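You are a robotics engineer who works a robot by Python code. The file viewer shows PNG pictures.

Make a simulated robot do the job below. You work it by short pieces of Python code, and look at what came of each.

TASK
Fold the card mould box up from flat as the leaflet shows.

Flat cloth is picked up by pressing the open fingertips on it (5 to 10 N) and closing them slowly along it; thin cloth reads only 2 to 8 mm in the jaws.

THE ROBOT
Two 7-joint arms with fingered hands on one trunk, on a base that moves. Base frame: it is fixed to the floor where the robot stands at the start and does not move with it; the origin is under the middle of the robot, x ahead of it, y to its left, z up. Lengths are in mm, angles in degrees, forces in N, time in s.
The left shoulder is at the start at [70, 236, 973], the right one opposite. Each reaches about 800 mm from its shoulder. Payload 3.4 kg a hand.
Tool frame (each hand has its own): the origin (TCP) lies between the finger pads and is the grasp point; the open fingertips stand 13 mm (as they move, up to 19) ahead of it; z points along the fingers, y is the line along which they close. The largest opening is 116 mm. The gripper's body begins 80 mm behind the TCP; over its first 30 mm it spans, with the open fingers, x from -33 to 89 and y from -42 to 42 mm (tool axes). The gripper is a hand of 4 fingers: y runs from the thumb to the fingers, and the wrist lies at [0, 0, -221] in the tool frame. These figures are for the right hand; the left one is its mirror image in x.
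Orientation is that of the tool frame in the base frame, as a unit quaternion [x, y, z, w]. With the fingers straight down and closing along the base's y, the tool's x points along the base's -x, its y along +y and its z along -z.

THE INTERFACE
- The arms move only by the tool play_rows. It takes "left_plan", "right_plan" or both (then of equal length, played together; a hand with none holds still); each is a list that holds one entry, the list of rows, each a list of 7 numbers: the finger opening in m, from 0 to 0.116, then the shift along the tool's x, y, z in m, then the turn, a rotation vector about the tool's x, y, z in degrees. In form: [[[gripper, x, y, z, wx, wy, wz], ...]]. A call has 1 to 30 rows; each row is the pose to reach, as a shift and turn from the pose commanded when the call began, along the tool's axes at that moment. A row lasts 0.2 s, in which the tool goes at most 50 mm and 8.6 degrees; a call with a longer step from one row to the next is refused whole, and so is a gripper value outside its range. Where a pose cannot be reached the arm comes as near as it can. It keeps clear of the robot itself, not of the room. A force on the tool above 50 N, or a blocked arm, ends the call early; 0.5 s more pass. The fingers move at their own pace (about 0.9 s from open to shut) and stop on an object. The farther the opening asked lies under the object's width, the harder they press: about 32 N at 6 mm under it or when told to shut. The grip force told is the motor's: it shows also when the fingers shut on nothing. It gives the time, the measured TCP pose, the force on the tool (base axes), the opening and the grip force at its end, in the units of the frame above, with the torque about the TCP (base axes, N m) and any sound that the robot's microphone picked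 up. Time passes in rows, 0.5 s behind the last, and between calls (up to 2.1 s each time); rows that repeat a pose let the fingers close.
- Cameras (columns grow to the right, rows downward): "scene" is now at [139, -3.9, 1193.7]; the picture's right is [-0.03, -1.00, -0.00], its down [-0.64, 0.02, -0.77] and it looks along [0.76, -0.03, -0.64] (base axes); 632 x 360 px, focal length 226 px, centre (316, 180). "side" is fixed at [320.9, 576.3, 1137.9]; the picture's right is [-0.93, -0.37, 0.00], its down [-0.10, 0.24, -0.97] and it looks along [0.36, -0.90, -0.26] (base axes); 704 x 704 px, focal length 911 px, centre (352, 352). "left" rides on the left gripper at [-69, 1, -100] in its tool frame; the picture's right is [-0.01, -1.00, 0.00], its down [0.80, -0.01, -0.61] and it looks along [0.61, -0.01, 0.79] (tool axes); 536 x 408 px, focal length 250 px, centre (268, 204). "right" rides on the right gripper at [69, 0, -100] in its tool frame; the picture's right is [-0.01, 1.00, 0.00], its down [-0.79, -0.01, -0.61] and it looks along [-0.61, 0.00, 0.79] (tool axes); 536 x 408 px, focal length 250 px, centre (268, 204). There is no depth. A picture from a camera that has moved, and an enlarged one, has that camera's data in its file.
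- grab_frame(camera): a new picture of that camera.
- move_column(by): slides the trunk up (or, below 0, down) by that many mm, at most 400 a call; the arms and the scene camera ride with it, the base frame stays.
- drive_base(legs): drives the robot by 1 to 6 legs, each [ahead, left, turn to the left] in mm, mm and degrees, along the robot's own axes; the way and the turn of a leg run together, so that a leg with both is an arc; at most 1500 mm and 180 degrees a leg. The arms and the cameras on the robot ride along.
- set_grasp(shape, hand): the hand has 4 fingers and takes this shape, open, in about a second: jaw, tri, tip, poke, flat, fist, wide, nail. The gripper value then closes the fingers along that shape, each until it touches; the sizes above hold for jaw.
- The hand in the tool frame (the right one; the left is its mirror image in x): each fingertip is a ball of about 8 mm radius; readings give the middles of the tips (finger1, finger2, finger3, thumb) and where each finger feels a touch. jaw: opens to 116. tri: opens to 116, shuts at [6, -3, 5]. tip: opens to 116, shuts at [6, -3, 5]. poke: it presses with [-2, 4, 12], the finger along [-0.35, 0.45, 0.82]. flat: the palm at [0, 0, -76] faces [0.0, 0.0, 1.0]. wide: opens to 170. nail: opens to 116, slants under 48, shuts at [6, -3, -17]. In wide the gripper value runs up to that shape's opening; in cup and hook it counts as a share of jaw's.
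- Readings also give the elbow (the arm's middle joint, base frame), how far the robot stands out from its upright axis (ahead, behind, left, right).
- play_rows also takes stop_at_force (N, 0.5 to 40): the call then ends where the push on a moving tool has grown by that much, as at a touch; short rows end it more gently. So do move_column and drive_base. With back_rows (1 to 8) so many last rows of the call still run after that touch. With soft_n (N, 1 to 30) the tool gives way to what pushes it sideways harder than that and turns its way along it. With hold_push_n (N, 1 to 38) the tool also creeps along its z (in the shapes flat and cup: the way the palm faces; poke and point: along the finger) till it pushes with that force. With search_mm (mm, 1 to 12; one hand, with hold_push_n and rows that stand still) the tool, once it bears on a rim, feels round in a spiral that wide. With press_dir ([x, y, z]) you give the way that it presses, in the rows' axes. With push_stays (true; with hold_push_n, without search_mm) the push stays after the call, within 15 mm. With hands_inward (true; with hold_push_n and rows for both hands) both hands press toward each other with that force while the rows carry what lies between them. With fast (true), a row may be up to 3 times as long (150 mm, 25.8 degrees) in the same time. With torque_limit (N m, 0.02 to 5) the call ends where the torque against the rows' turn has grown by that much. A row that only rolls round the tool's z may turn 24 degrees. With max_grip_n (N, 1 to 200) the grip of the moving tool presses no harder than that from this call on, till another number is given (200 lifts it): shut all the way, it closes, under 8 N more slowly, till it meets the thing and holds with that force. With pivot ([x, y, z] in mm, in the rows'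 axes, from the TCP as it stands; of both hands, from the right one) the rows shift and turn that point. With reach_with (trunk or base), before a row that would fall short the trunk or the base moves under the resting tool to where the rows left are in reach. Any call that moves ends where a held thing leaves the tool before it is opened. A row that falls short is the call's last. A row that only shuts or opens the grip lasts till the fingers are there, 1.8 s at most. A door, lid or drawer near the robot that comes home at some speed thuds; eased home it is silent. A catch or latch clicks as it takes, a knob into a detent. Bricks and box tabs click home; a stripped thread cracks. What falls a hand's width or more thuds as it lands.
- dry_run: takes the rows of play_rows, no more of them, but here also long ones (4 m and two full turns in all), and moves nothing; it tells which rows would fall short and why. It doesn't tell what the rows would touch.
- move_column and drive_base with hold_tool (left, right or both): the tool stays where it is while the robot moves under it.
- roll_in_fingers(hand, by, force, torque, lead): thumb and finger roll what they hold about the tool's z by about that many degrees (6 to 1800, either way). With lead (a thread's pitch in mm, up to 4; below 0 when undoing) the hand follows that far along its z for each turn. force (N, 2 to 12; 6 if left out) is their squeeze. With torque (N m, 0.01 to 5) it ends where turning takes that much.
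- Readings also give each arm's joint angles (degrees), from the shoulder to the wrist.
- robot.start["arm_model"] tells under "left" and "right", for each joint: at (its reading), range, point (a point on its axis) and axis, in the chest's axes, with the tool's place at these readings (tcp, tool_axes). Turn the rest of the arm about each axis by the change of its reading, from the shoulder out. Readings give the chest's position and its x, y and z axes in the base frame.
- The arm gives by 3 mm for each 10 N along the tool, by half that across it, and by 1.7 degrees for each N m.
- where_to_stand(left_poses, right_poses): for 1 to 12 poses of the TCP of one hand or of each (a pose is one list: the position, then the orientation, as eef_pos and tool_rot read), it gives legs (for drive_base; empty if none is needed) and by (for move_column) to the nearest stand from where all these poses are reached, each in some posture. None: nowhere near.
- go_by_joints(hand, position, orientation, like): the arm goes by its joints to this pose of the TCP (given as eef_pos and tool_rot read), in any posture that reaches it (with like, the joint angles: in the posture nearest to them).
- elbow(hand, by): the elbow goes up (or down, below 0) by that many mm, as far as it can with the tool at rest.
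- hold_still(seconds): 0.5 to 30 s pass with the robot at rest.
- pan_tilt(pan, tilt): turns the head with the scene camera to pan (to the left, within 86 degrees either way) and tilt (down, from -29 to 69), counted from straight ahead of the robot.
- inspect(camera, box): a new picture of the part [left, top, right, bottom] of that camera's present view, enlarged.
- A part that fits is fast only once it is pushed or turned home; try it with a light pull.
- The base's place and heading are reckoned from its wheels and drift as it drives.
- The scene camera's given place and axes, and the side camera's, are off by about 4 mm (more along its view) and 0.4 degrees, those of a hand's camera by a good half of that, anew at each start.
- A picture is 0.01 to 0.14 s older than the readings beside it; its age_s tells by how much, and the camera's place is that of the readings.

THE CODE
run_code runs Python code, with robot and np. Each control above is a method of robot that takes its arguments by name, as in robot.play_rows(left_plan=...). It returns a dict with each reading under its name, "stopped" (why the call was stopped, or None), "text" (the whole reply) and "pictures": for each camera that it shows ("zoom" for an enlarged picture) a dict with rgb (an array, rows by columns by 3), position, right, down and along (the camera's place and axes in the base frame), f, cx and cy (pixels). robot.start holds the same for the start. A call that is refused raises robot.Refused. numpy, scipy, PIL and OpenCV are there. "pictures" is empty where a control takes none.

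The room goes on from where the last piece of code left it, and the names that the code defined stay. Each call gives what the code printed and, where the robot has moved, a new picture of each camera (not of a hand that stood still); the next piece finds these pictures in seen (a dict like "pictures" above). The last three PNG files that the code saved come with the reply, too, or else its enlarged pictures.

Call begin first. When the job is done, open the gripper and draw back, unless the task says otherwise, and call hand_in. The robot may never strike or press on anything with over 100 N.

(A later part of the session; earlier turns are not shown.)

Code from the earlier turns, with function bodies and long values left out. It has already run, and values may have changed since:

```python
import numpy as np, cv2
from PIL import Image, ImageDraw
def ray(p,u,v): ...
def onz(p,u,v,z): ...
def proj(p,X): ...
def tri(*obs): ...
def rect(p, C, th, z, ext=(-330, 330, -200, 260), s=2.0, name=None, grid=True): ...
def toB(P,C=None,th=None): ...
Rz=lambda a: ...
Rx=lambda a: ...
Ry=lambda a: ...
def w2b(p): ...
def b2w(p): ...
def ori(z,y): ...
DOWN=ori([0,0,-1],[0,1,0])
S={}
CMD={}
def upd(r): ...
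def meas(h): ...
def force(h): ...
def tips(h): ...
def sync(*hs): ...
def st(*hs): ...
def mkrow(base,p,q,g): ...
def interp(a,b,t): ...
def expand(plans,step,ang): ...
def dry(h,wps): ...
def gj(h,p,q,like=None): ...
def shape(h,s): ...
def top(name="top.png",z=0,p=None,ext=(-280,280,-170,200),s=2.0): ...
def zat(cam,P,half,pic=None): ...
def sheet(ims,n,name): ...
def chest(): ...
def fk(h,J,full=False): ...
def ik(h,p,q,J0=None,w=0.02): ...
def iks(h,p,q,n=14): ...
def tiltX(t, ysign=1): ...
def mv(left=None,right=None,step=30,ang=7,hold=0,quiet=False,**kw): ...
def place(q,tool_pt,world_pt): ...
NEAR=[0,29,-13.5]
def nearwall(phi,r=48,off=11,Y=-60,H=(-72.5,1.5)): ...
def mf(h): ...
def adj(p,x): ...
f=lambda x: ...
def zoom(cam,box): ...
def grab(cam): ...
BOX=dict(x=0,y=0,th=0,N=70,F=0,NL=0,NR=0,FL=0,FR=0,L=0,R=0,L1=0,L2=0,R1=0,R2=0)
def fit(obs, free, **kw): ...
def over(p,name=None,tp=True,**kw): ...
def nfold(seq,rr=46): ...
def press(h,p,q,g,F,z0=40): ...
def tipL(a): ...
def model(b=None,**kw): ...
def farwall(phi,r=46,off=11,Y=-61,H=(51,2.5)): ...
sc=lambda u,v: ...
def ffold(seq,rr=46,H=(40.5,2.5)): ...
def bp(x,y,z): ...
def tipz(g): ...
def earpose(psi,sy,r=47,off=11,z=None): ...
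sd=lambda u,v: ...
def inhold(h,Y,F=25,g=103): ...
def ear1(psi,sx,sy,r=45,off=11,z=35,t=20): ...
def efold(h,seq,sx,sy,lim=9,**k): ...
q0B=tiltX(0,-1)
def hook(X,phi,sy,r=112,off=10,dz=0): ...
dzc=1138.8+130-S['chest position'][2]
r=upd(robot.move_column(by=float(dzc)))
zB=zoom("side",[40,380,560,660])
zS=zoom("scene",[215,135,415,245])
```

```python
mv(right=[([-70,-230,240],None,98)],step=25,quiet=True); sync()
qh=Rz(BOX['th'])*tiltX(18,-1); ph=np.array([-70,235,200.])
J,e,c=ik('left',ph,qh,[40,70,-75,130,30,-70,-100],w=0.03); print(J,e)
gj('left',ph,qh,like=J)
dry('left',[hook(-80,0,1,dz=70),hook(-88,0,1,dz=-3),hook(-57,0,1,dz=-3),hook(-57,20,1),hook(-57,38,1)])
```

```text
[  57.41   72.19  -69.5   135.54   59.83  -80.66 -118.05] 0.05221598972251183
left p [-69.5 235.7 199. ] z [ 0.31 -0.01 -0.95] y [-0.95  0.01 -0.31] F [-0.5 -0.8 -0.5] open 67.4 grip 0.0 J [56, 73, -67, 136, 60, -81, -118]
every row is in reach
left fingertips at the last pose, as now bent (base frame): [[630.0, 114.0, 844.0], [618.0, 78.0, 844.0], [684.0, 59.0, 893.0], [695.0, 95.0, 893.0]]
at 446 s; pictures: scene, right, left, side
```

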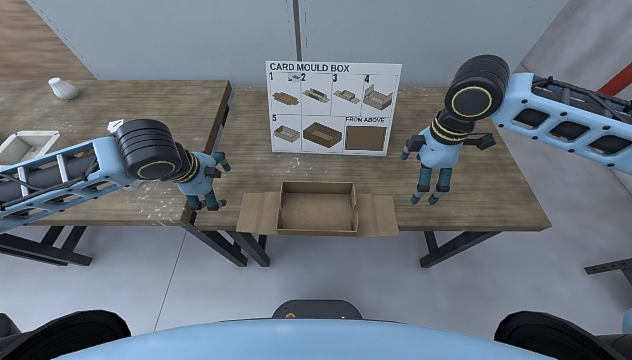

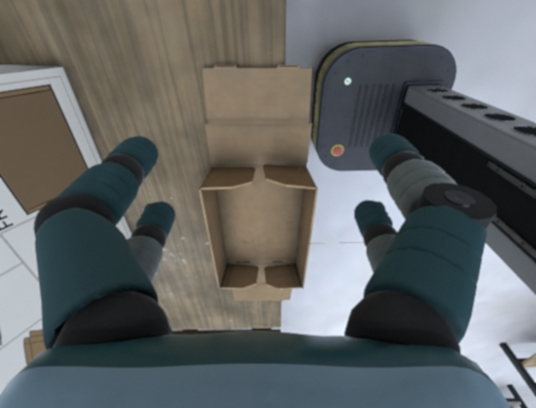

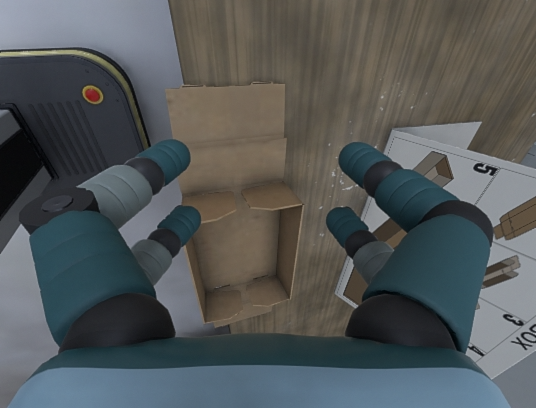

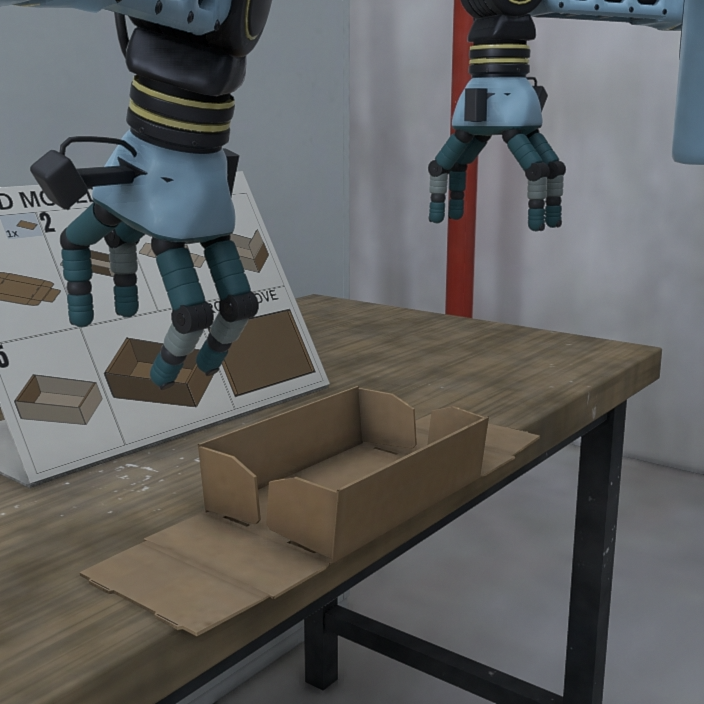

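```python
qB=Rz(BOX['th'])*tiltX(0,-1)
mv(right=[(bp(0,-35,130),qB,80)],step=25,hold=1,quiet=True); sync('right')
mv(right=[(bp(0,-35,40),qB,80)],step=12,quiet=True)
inhold('right',-35,F=14,g=98)
mv(left=[hook(-80,0,1,dz=70)],step=20,hold=3,quiet=True); sync('left')
mv(left=[hook(-88,0,1,dz=30),hook(-88,0,1,dz=-3)],step=10,quiet=True); sync('left')
mv(left=[hook(-57,0,1,dz=-3)],step=3,stop_at_force=4); print(tips('left'))
zoom("side",[20,380,320,680]);
```

```text
STOPPED stopped in row 8 (right hand): the force on the tool changed by as much as was asked; the commanded pose now lies on the row's line, as far along as the tool got
  >> left_mean force: [0.02, 0.1, 0.05] | right_mean force: [-0.63, -0.79, 10.91] | right_still pressing with: 14 | right_touch: [[19.3, 62.1, 10.8], [-17.9, 61.0, 11.1], [-19.6, -61.1, 12.2], [17.6, -61.5, 12.0]] | right joints allow a turn about the tool's z of: [320.0, -70.0]
right p [-53.9 -39.3  14.8] z [-0. -0. -1.] y [-1.    0.01  0.  ] F [-0.7 -1.1 13.7] open 98.0 grip 0.1 J [65, 20, -101, 86, 66, -70, -106]
  >> right_still pressing with: 14 | right_touch: [[18.5, 61.1, 12.3], [-19.7, 61.4, 12.2], [-19.3, -61.7, 11.9], [17.4, -61.4, 13.0]] | left joints allow a turn about the tool's z of: [110.0, -340.0]
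left p [-76.  241.6  -5.1] z [ 0.59 -0.01 -0.81] y [-0.81  0.01 -0.59] F [-0.4 -0.  -0.2] open 48.4 grip 0.1 J [29, 64, -84, 117, -3, -53, -92]
[[-106.25  260.45  -11.8 ]
 [-107.92  222.86  -10.73]
 [ -60.52  222.66   21.85]
 [ -60.79  261.06   22.45]]
at 463 s; pictures: scene, right, left, side, 406_zoom.png
```

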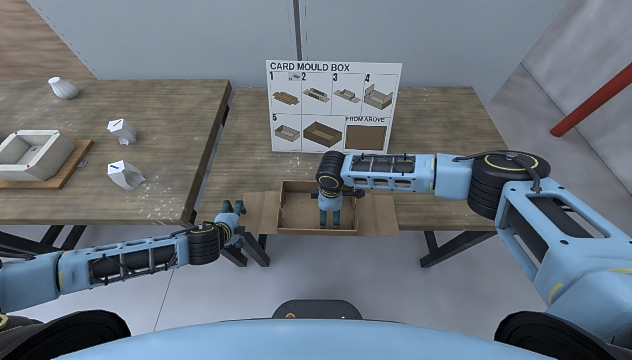

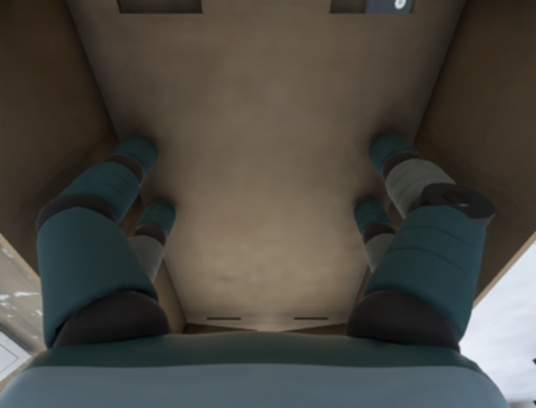

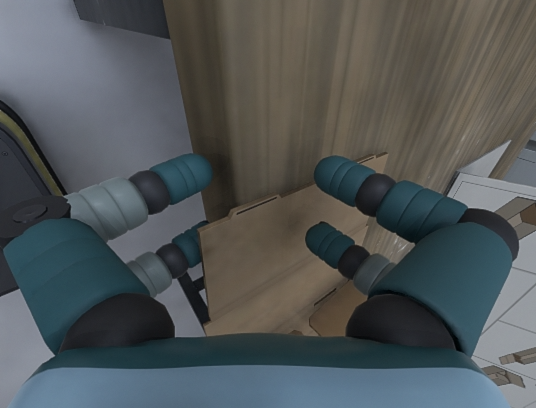

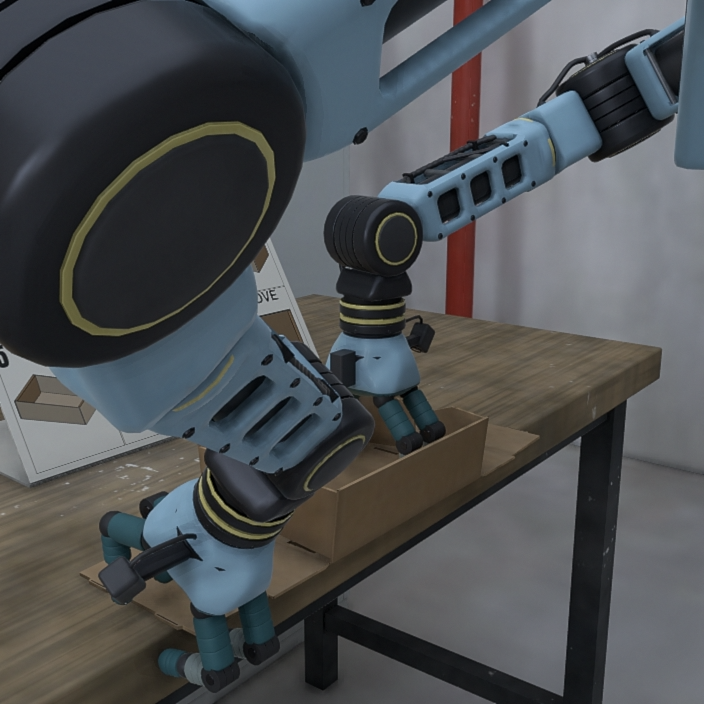

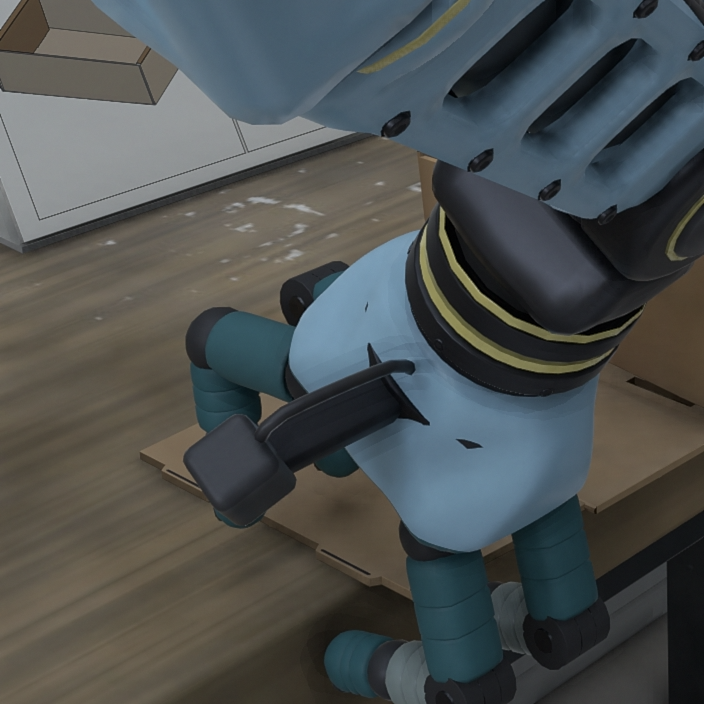

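```python
for X,phi in ((-57,10),(-53,20),(-53,28),(-53,35)):
    r=mv(left=[hook(X,phi,1,r=110)],step=5,hold=2,quiet=True)
    print(phi,mf('left'),mf('right'),r.get('left_touch'))
over(zoom("scene",[200,160,340,250]),"o2.png",L=30)
```

```text
10 [ 0.1 -0.3 -0.7] [-0.  -0.7 14.8] [None, [20.4, 30.1, -24.8], None, None]
20 [-1.3 -0.1 -1.2] [-0.  -1.1 14.3] [None, [22.5, 33.7, -28.3], None, None]
28 [-0.1  0.2 -0.7] [-0.8 -0.5 13.9] [None, [21.6, 32.4, -27.0], None, None]
35 [-0.5 -0.  -1.4] [-0.1 -0.9 14.2] [None, [23.0, 34.6, -27.7], None, None]
at 469 s; pictures: scene, left, side, o2.png
```

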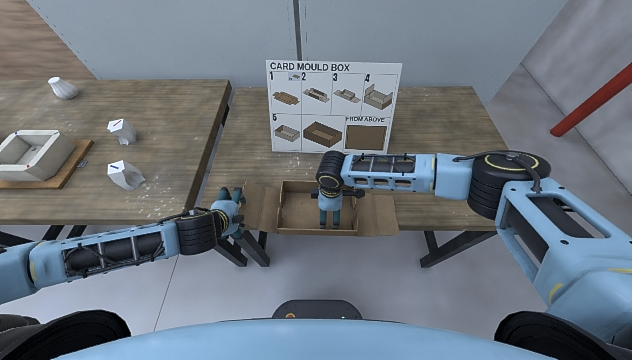

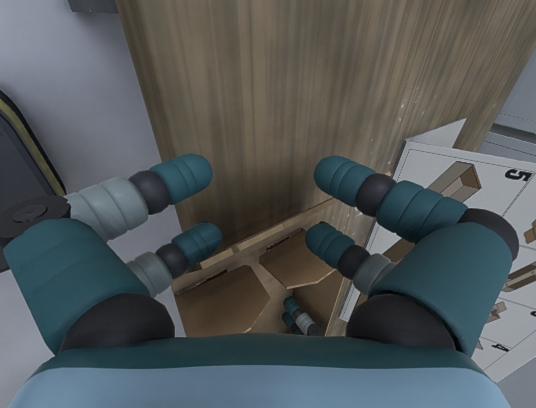

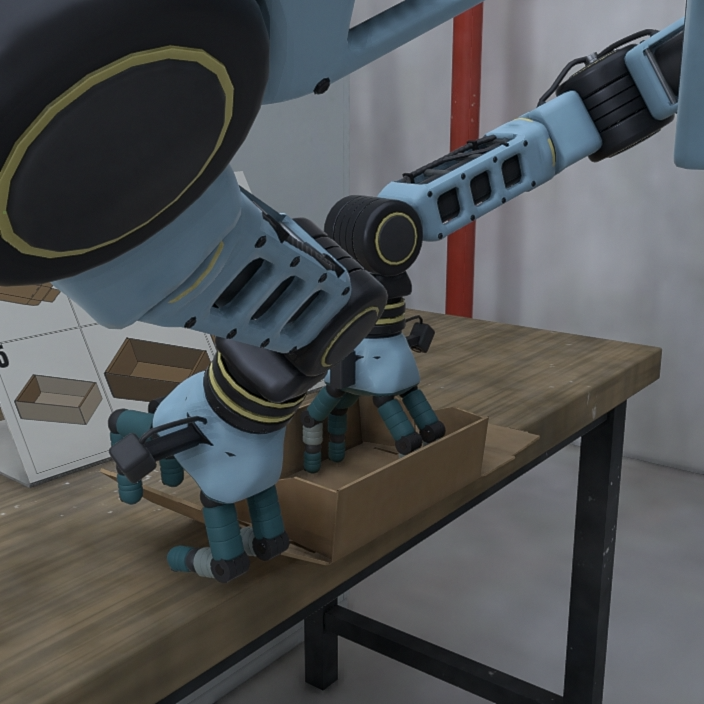

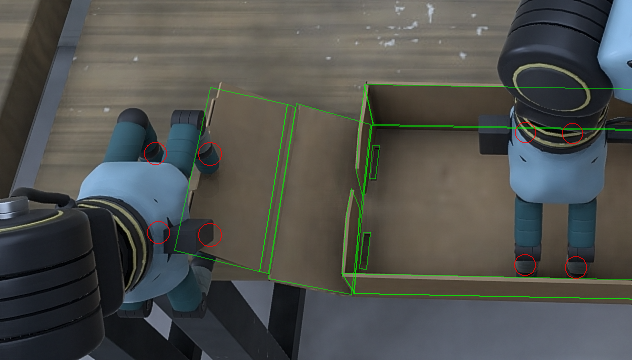

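```python
for X,phi in ((-53,42),(-53,25),(-55,12)):
    r=mv(left=[hook(X,phi,1,r=110)],step=5,hold=2,quiet=True)
    print(phi,mf('left'),mf('right'),r.get('left_touch'))
over(zoom("scene",[200,160,340,250]),"o2.png",L=25)
```

```text
42 [-0.3  0.6 -1. ] [-0.6 -0.5 14.3] [None, [23.9, 35.0, -25.5], None, None]
25 [ 0.3  0.  -0.1] [-0.1 -0.7 14.2] None
12 [-0.2  0.  -0.2] [-0.3 -0.5 14.5] None
at 474 s; pictures: scene, left, side, o2.png
```

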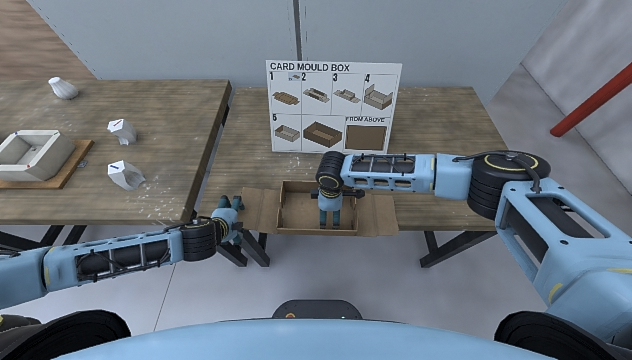

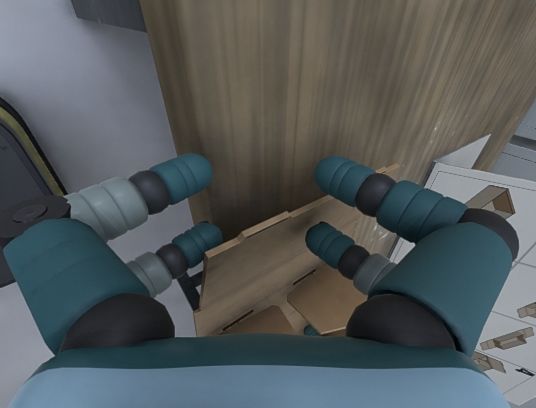

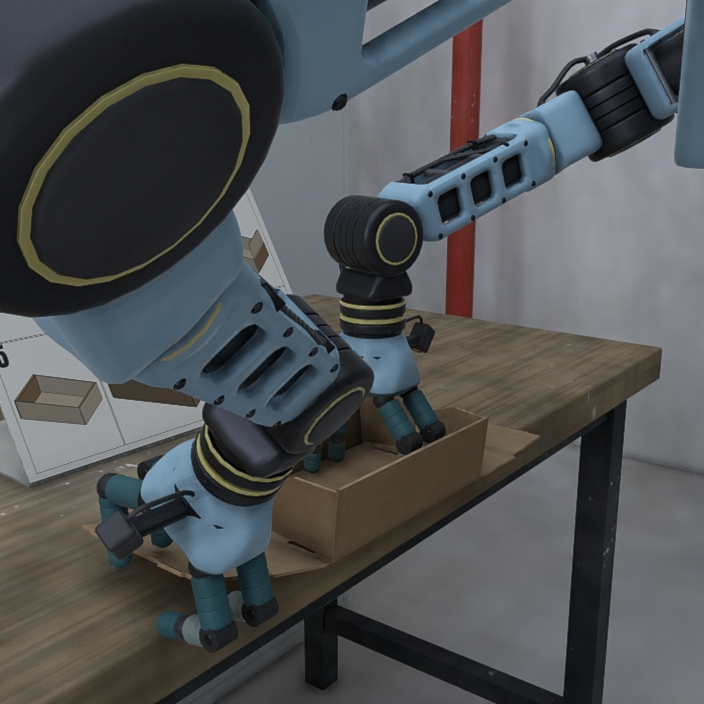

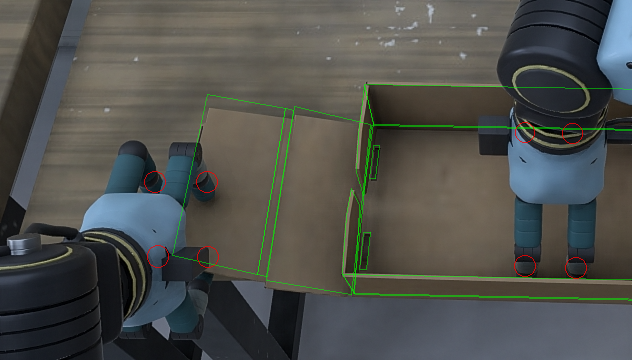

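```python
p=CMD['left'][0].copy()
mv(left=[(p+[0,0,8],None,48),(p+[0,45,16],None,48),(p+[10,50,90],None,48),([-60,250,160],qB,48)],step=12,quiet=True)
shape('left','jaw'); sync('left')
def unhold(h,g=98,up=125):
    sync(h); p=CMD[h][0].copy(); q=CMD[h][1]
    mv(**{h:[([p[0],p[1],36],q,g)]},step=7,quiet=True); sync(h)
    p=CMD[h][0].copy()
    mv(**{h:[([p[0],p[1],45],q,80),([p[0],p[1],up],q,80)]},step=15,quiet=True); sync(h)
unhold('right')
mv(right=[([-70,-240,170],qB,80)],step=25,quiet=True); sync('right')
zB=zoom("side",[40,380,560,660]); zS=zoom("scene",[215,165,415,275])
over(zB,"o1.png",L=17); over(zS,"o2.png",L=17)
```

```text
at 485 s; pictures: scene, right, left, side, o1.png, o2.png
```

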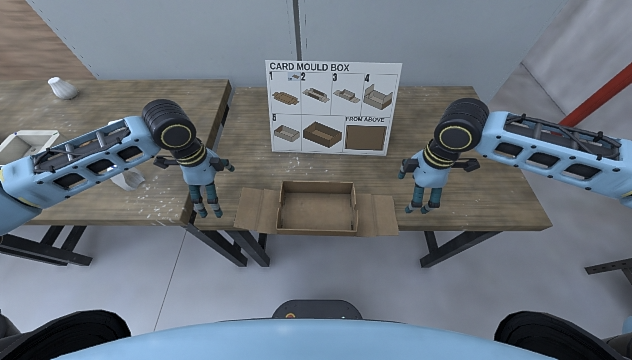

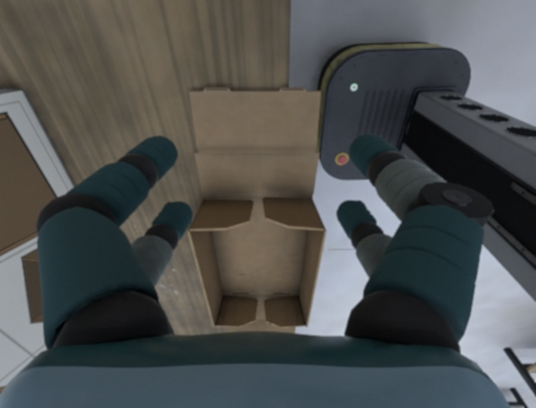

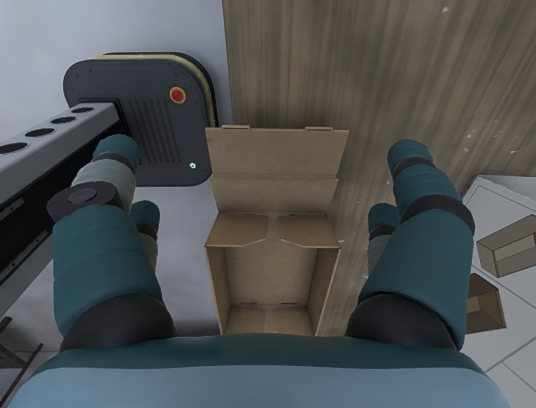

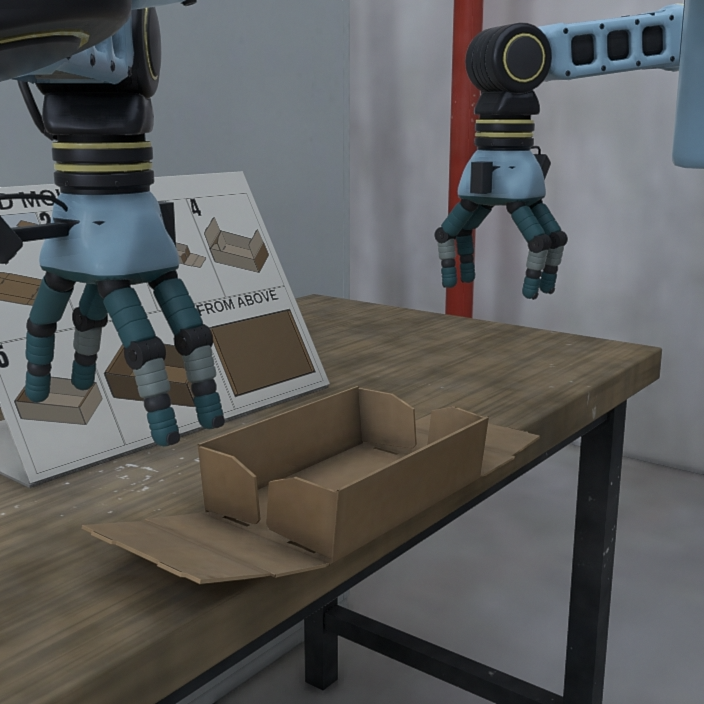

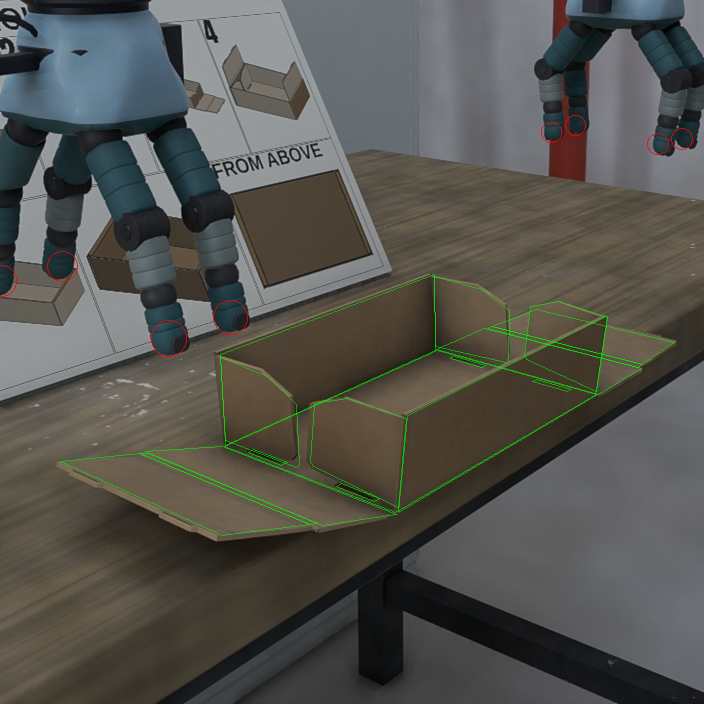

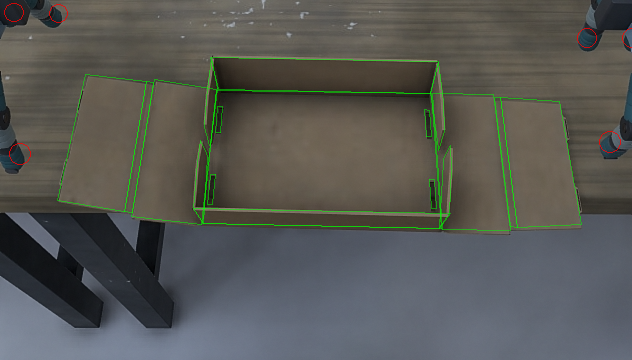

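```python
BOX.update(L=17)
mv(left=[(bp(0,35,140),qB,80)],step=25,hold=1,quiet=True); sync('left')
mv(left=[(bp(0,35,40),qB,80)],step=12,quiet=True)
inhold('left',35,F=14,g=101)
mv(right=[ear1(60,-1,-1,z=95)],step=20,hold=2,quiet=True); sync('right')
mv(right=[ear1(60,-1,-1)],step=10,quiet=True)
efold('right',[90,115,136,110,85,65],-1,-1)
mv(right=[ear1(60,-1,-1,z=95)],step=15,quiet=True)
mv(right=[([-70,-250,130],Rz(-1)*tiltX(25,-1),116)],step=20,quiet=True)
shape('right','nail'); sync('right')
over(zoom("scene",[300,165,420,245]),"o2.png",NR=88)
dry('right',[hook(-80,0,-1,dz=70),hook(-88,0,-1,dz=-3),hook(-57,0,-1,dz=-3),hook(-57,20,-1),hook(-57,42,-1)])
```

```text
STOPPED stopped in row 9 (left hand): the force on the tool changed by as much as was asked; the commanded pose now lies on the row's line, as far along as the tool got
  >> left_mean force: [0.3, 0.6, 11.63] | left_still pressing with: 14 | left_touch: [[-18.2, 62.4, 11.2], [19.0, 62.1, 10.9], [18.2, -62.3, 10.5], [-17.9, -62.7, 11.2]] | right_mean force: [0.14, -0.1, 0.02] | left joints allow a turn about the tool's z of: [60.0, -290.0]
left p [-52.7  30.3  13.9] z [ 0.  0. -1.] y [-1.    0.01  0.  ] F [ 0.1  1.7 12.5] open 100.2 grip 0.0 J [52, 19, -84, 85, 55, -80, -113]
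90 [ 0.  -0.1 -0.1] [ 1.3  0.4 14.5] None
115 [-0.2 -0.5 -0. ] [ 0.3  0.1 14. ] [None, [-23.1, 74.1, 8.7], None, None]
136 [ 0.5 -1.1  0.4] [ 0.9  0.4 14.1] [None, [-22.3, 74.4, 9.3], None, None]
110 [ 0.1 -0.6  0. ] [ 1.3 -0.2 13.9] None
85 [ 0.1 -0.5  0.2] [ 1.  -0.7 14.1] None
65 [ 0.2 -0.3  0.6] [ 1.  -0.2 14.4] None
every row is in reach
right fingertips at the last pose, as now bent (base frame): [[477.0, -350.0, 833.0], [488.0, -313.0, 833.0], [591.0, -343.0, 910.0], [580.0, -380.0, 911.0]]
at 514 s; pictures: scene, right, left, side, o2.png
```

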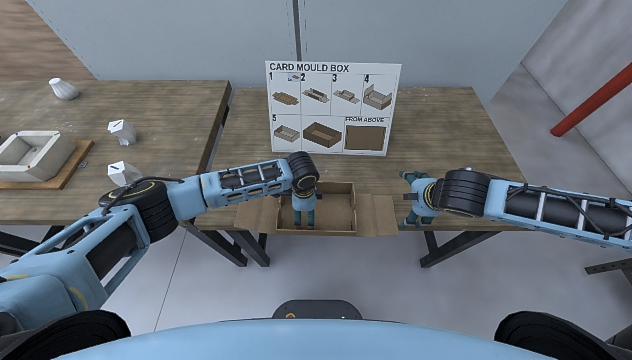

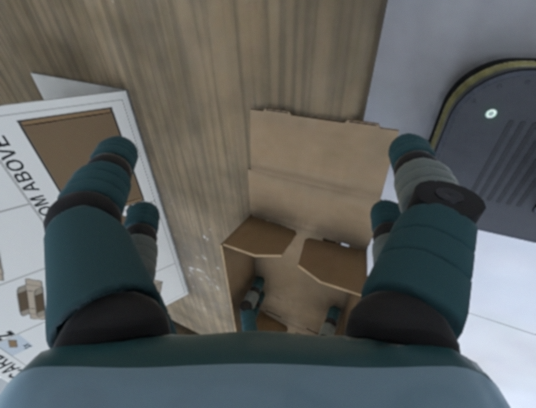

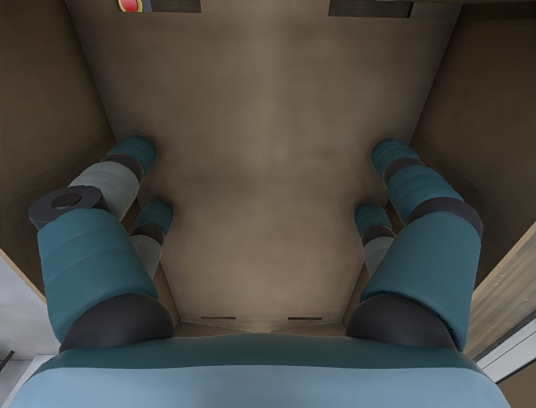

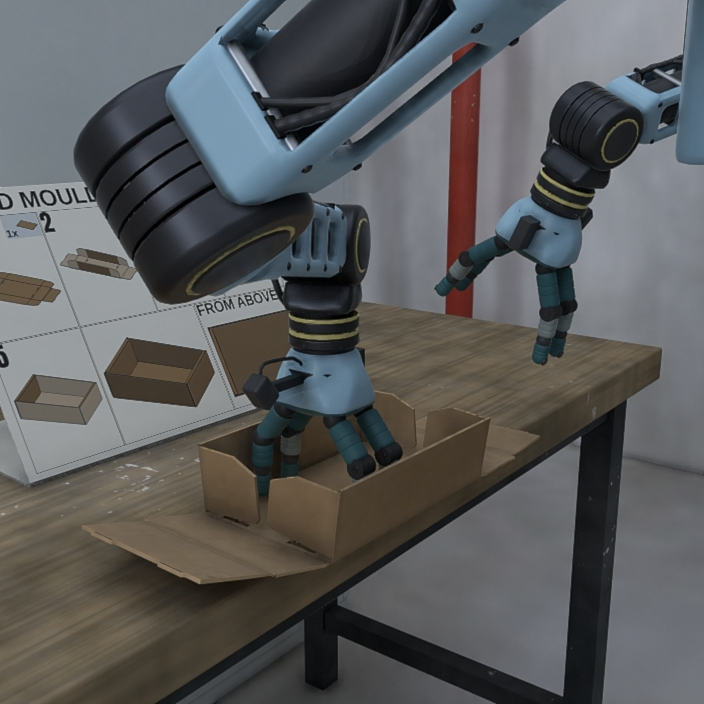

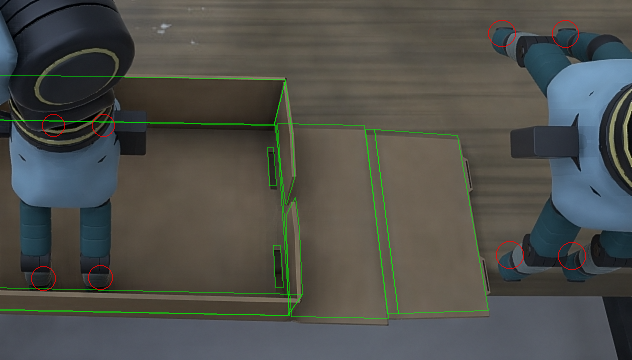

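```python
BOX.update(NR=88)
mv(right=[hook(-82,0,-1,dz=70)],step=20,hold=4,quiet=True); sync('right')
mv(right=[hook(-90,0,-1,dz=30),hook(-90,0,-1,dz=-3)],step=10,quiet=True); sync('right')
r=mv(right=[hook(-56,0,-1,dz=-3)],step=3,stop_at_force=4); print(tips('right'))
Image.fromarray(grab('right')['rgb']).save("o1.png")
if not r['stopped']:
  for X,phi in ((-56,10),(-53,20),(-53,28),(-53,36),(-53,44),(-53,28),(-54,20)):
    r=mv(right=[hook(X,phi,-1,r=110)],step=5,hold=2,quiet=True)
    print(phi,mf('right'),mf('left'),r.get('right_touch'))
over(zoom("scene",[300,160,430,245]),"o2.png",R=25)
```

```text
>> left_still pressing with: 14 | left_touch: [[-17.5, 62.9, 10.9], [18.5, 61.8, 10.9], [18.6, -61.7, 10.7], [-18.7, -59.6, 11.3]] | right joints allow a turn about the tool's z of: [360.0, -110.0]
right p [ -83.9 -248.3   -6.5] z [ 0.59 -0.01 -0.81] y [-0.81  0.01 -0.59] F [ 0.3 -0.7  0.2] open 47.0 grip 0.1 J [48, 64, -108, 118, -5, -55, -79]
[[-114.82 -267.34  -11.71]
 [-114.67 -229.13  -11.6 ]
 [ -69.69 -229.44   21.08]
 [ -69.03 -267.85   21.56]]
10 [-0.2 -0.5 -0.6] [ 0.2  0.4 14.4] [None, [-19.6, 33.1, -29.1], None, None]
20 [-1.4  0.1 -1.1] [ 1.   0.5 13.6] [None, [-21.5, 34.5, -29.6], None, None]
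28 [-1.5 -0.4 -1.2] [ 1.1  0.2 14.5] [None, [-22.9, 35.8, -30.0], None, None]
36 [-0.4 -0.2 -0.7] [ 0.6  0.  13.6] [None, [-22.8, 34.9, -28.5], None, None]
44 [-0.7  0.1 -0.6] [ 0.7  0.1 15. ] [None, [-24.4, 35.9, -28.0], None, None]
28 [-0.6 -0.5 -0.7] [ 0.5  0.7 13.8] [None, [-23.7, 35.1, -31.0], None, None]
20 [-0.5 -0.1  0. ] [-0.4 -0.2 15.1] None
at 533 s; pictures: scene, right, side, o1.png, o2.png
```

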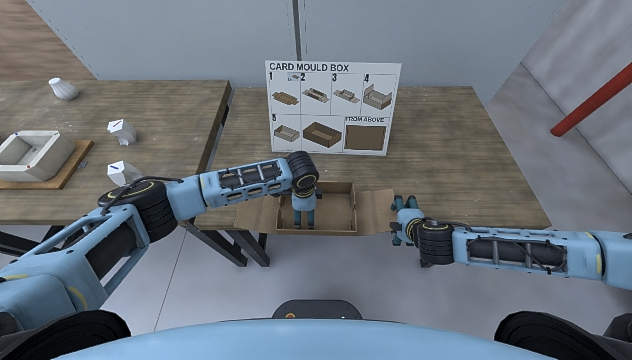

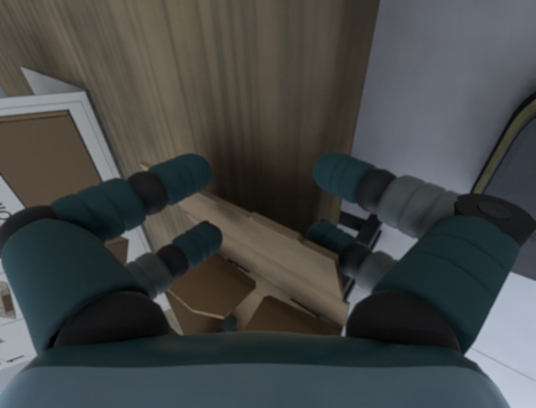

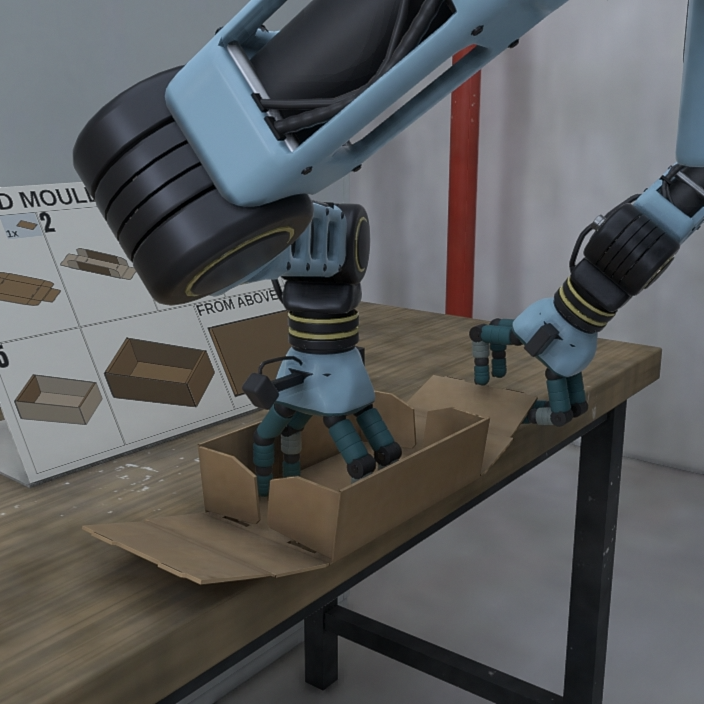

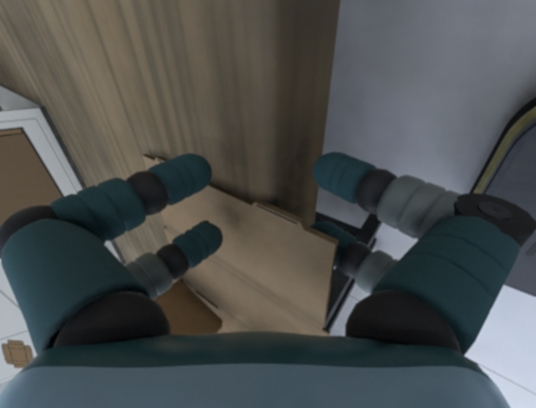

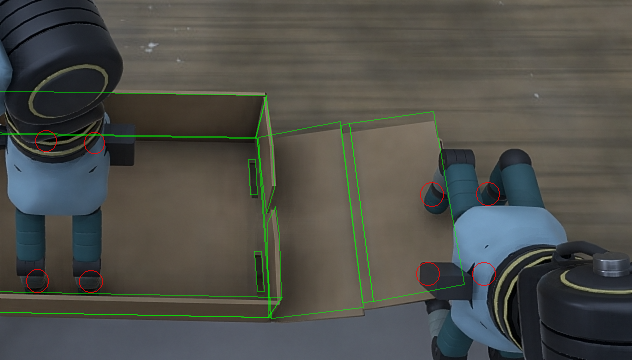

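```python
BOX.update(R=22)
p=CMD['right'][0].copy()
mv(right=[(p+[0,0,6],None,48),(p+[0,-48,16],None,48),(p+[10,-52,100],None,48)],step=12,quiet=True)
q=Rz(BOX['th'])*tiltX(20,-1)
mv(right=[(place(q,NEAR,bp(-102,-68,115)),q,48)],step=20,quiet=True); sync('right')
mv(right=[(place(q,NEAR,bp(-102,-68,50)),q,48)],step=12,quiet=True); sync('right')
for X in (-88,-84,-81,-78):
    r=mv(right=[(place(q,NEAR,bp(X,-68,50)),q,48)],step=3,hold=2,quiet=True); print(X,mf('right'),r.get('right_touch'))
mv(right=[(place(q,NEAR,bp(-98,-68,50)),q,48),(place(q,NEAR,bp(-98,-68,115)),q,48),([-50,-250,170],qB,48)],step=15,quiet=True); sync('right')
over(zoom("side",[150,360,520,620]),"o1.png",N=90,F=90); over(zoom("scene",[235,165,415,265]),"o2.png",N=90,F=90)
```

```text
-88 [ 0.1 -0.6 -0.3] None
-84 [-0.9  0.2  0.4] [[18.8, 21.9, -11.1], [-19.2, 20.4, -12.5], None, None]
-81 [-0.8  0.1  0.5] [[18.6, 21.6, -10.8], [-19.4, 22.5, -9.9], None, None]
-78 [-1.7  0.3  0.3] [[18.8, 22.8, -10.6], [-18.7, 22.7, -9.6], None, None]
at 550 s; pictures: scene, right, side, o1.png, o2.png
```

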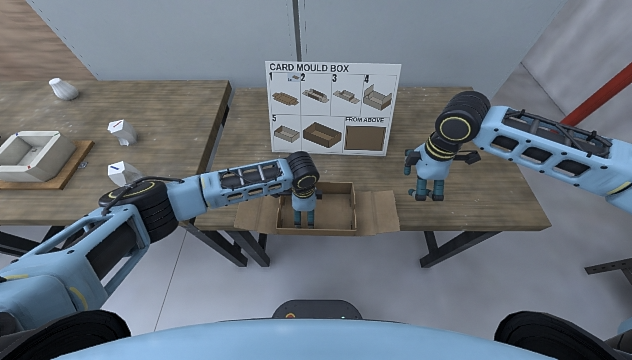

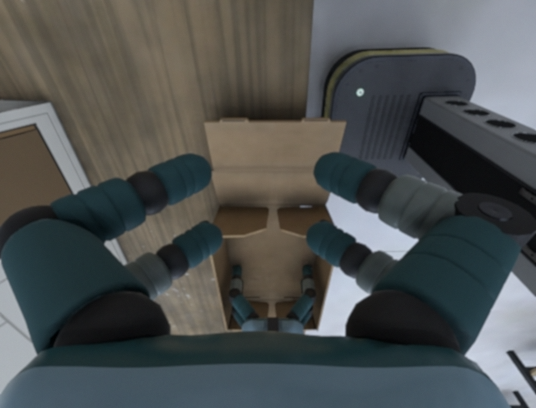

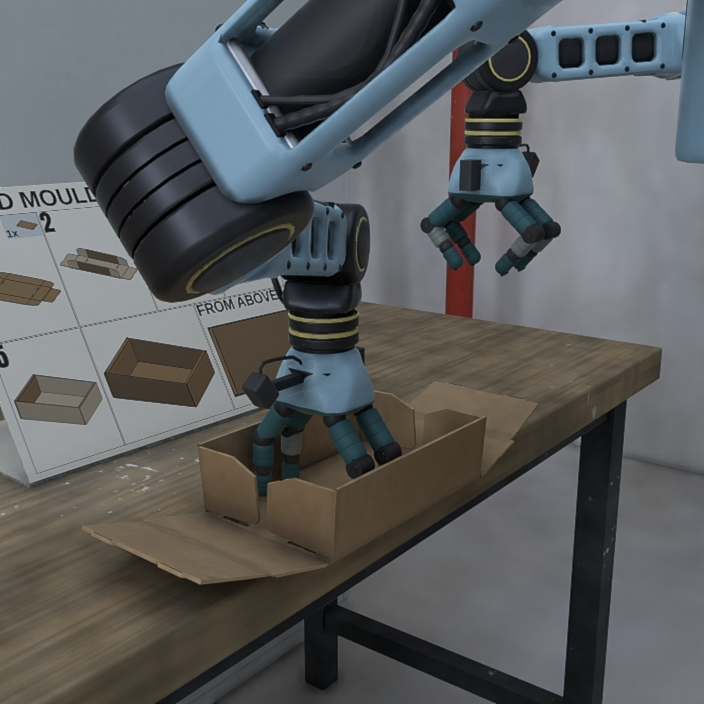

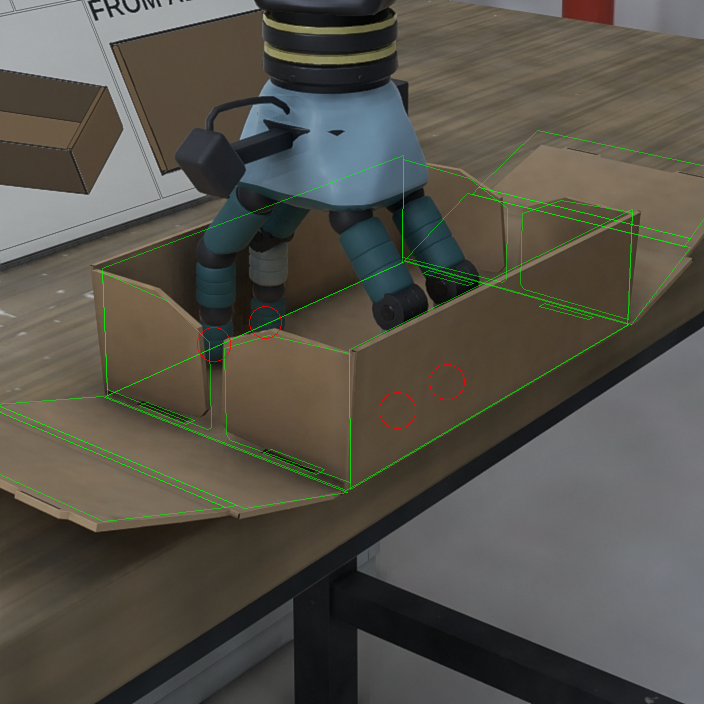

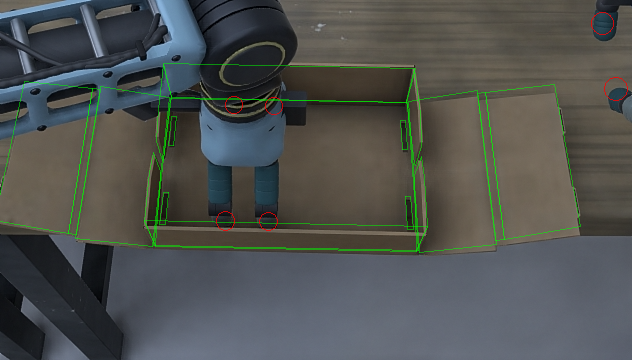

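```python
BOX.update(N=87,F=86,R=20)
sync('left'); p=CMD['left'][0].copy()
mv(left=[([p[0],p[1],30],qB,101)],step=6,quiet=True); sync('left')
mv(left=[(bp(0,35,24),qB,100),(bp(0,0,24),qB,100)],step=8,quiet=True); sync('left')
mv(left=[(np.array([-15+5+5,-4,24]),q0B,100)],step=2.5,ang=1,hold=1)
mv(left=[(np.array([-15+5,-4,24]),q0B,100),(np.array([-10,-4,45]),q0B,80),(np.array([-10,-4,130]),q0B,80)],step=10,quiet=True); sync('left')
QL=ori([0,0,-1],[0,-1,0]); QR=DOWN
mv(left=[([-20,260,170],QL,80)],right=[([-20,-260,170],QR,48)],step=25); sync()
zB=zoom("side",[20,330,520,630]); zS=zoom("scene",[220,150,420,262])
BOX.update(x=-15,th=0)
over(zB,"o1.png"); over(zS,"o2.png")
```

```text
>> left joints allow a turn about the tool's z of: [50.0, -290.0]
left p [-2.7 -3.9 22.3] z [-0. -0. -1.] y [-1. -0.  0.] F [-0.9  0.1 -0.5] open 100.6 grip 0.1 J [55, 7, -82, 67, 57, -79, -120]
  >> left joints allow a turn about the tool's z of: [120.0, -230.0] | right joints allow a turn about the tool's z of: [210.0, -130.0]
left p [-20.8 259.3 170.2] z [ 0.   -0.01 -1.  ] y [ 0.   -1.    0.01] F [-0.1  0.8 -0.3] open 79.8 grip 0.1 J [50, 56, -55, 108, 70, -96, -46]
right p [ -19.2 -259.6  168. ] z [-0.01 -0.   -1.  ] y [ 0.  1. -0.] F [ 0.4 -0.4  0. ] open 47.0 grip 0.0 J [70, 61, -80, 108, 79, -86, -43]
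at 565 s; pictures: scene, right, left, side, o1.png, o2.png
```

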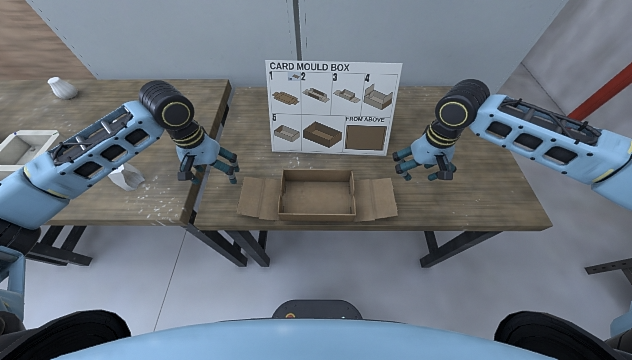

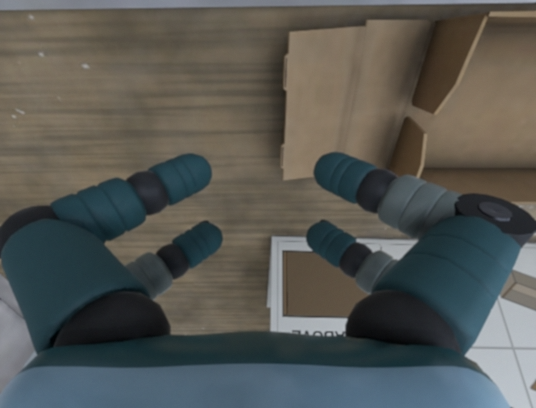

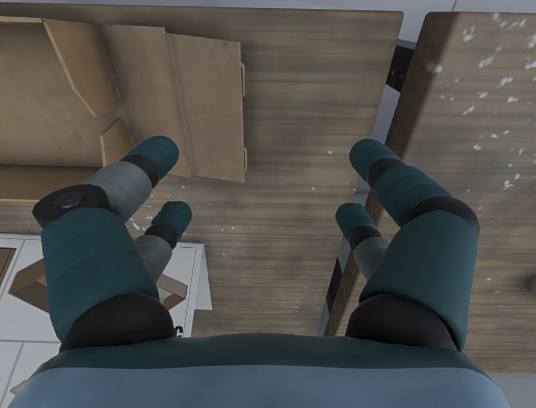

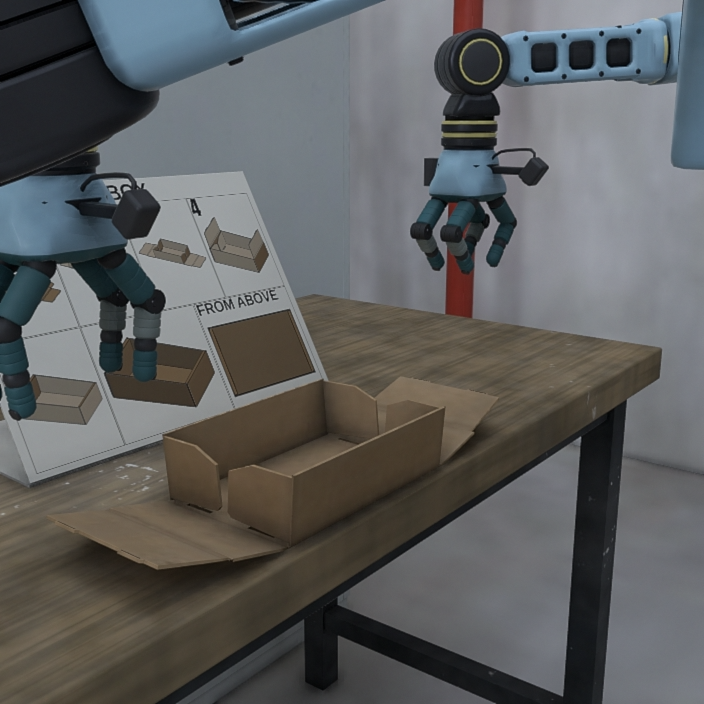

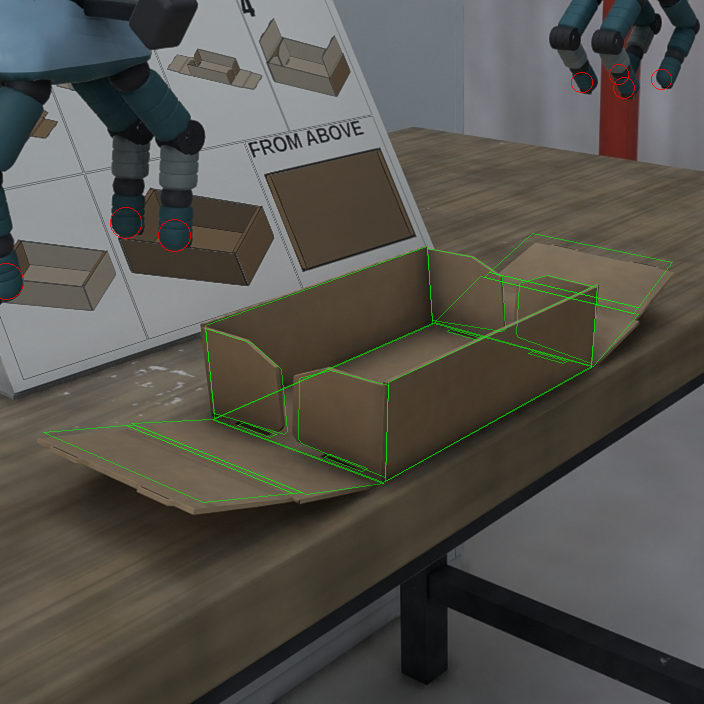

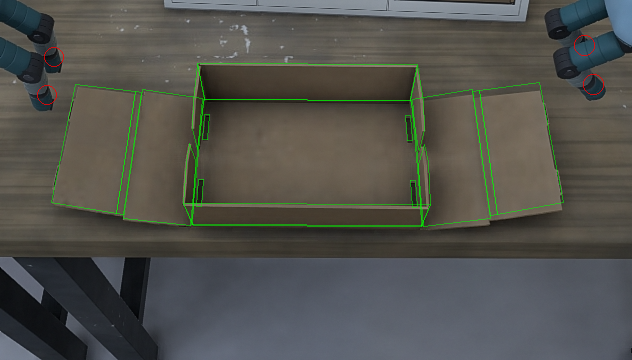

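```python
BOX.update(x=-15.5,y=-3,th=-0.7,L=16,R=16.5)
zl=zoom("left",[0,0,270,205]); zr=zoom("right",[266,0,536,205])
over(zl,"o1.png",x=BOX['x']+5,y=BOX['y']-1); over(zr,"o2.png",x=BOX['x']+5,y=BOX['y']-1)
```

```text
at 565 s; pictures: o1.png, o2.png
```

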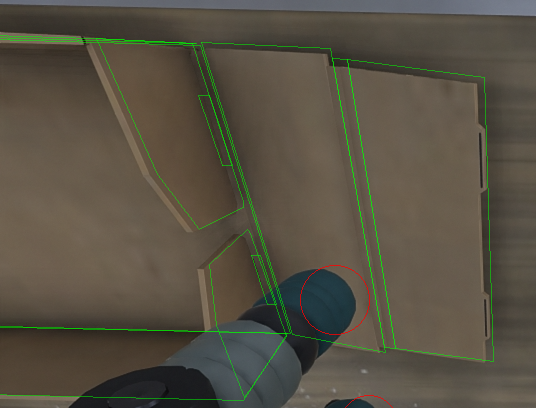

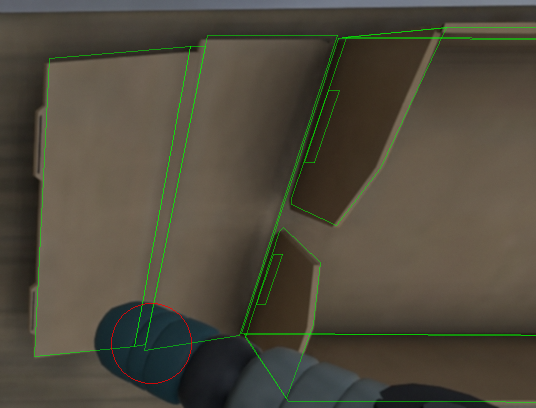

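```python
def qhand(sy,t): # y along the box, +y toward its middle; top leaning outward by t
    return Rz(BOX['th'])*Rx(-sy*t)*(QL if sy>0 else QR)
def holder(h,Y=45,t=14,F=18,g=14):
    sy=1 if h=='left' else -1; q=qhand(sy,t); tp=np.array([0,-(g/2+8),5])
    P=lambda z:bp(0,sy*Y,z)-q.apply(tp)
    mv(**{h:[(bp(0,sy*Y,175),q,g)]},step=25,hold=2,quiet=True); sync(h)
    mv(**{h:[(P(100),q,g),(P(24),q,g)]},step=15,quiet=True); sync(h)
    mv(**{h:[(P(2),q,g)]},step=2,stop_at_force=4,quiet=True)
    mv(**{h:[(None,None,g)]},hold=5,hold_push_n=F,push_stays=True,press_dir=q.inv().apply([0,0,-1]).tolist())
dv=lambda a:np.array([np.cos(np.radians(a)),np.sin(np.radians(a))]); nv=lambda a:np.array([np.sin(np.radians(a)),-np.cos(np.radians(a))])
def flap_pt(phi,de,r=42,off=9.5): return np.array([0,1.3])+64.5*dv(phi)+7*dv(phi+de/2)+r*dv(phi+de)+off*nv(phi+de)
def ehook(sy,uz,t=22):
    q=qhand(sy,t); return (bp(0,sy*(114+uz[0]),uz[1])-q.apply([0,-29,-13.5]),q,48)
shape('right','jaw'); shape('left','nail'); sync()
holder('right')
print(flap_pt(16,0))
mv(left=[ehook(1,(150,90),28)],step=20,hold=3,quiet=True); sync('left')
mv(left=[ehook(1,(150,19),28)],step=10,quiet=True); sync('left')
mv(left=[ehook(1,(112,18),28)],step=4,stop_at_force=4); print(tips('left'))
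over(zoom("scene",[200,150,340,240]),"o2.png")
```

```text
STOPPED stopped in row 8 (right hand): the force on the tool changed by as much as was asked; the commanded pose now lies on the row's line, as far along as the tool got
  >> left_mean force: [0.12, 0.03, 0.07] | right_mean force: [-1.85, -2.79, 14.83] | right_still pressing with: 18 | right_touch: [-, -, [-17.9, -15.5, 13.1], [18.8, -14.6, 13.5]] | right joints allow a turn about the tool's z of: [240.0, -140.0]
right p [-10.6 -36.5  18.5] z [ 0.01  0.24 -0.97] y [0.02 0.97 0.24] F [-0.6 -1.4 18.5] open 14.0 grip 0.1 J [57, 25, -87, 81, 69, -63, -32]
[111.72  23.45]
  >> right_still pressing with: 18 | right_touch: [-, -, [-18.3, -15.8, 14.2], [19.0, -16.1, 14.1]] | left joints allow a turn about the tool's z of: [100.0, -270.0]
left p [ -7.4 189.5  20.9] z [-0.01 -0.47 -0.88] y [-0.01 -0.88  0.47] F [0.2 0.6 0.2] open 47.7 grip 0.0 J [33, 44, -52, 82, 81, -66, -71]
[[-26.67 170.74  46.14]
 [ 11.83 170.3   46.4 ]
 [ 11.89 220.55  18.44]
 [-24.51 220.99  18.84]]
at 584 s; pictures: scene, right, left, side, o2.png
```

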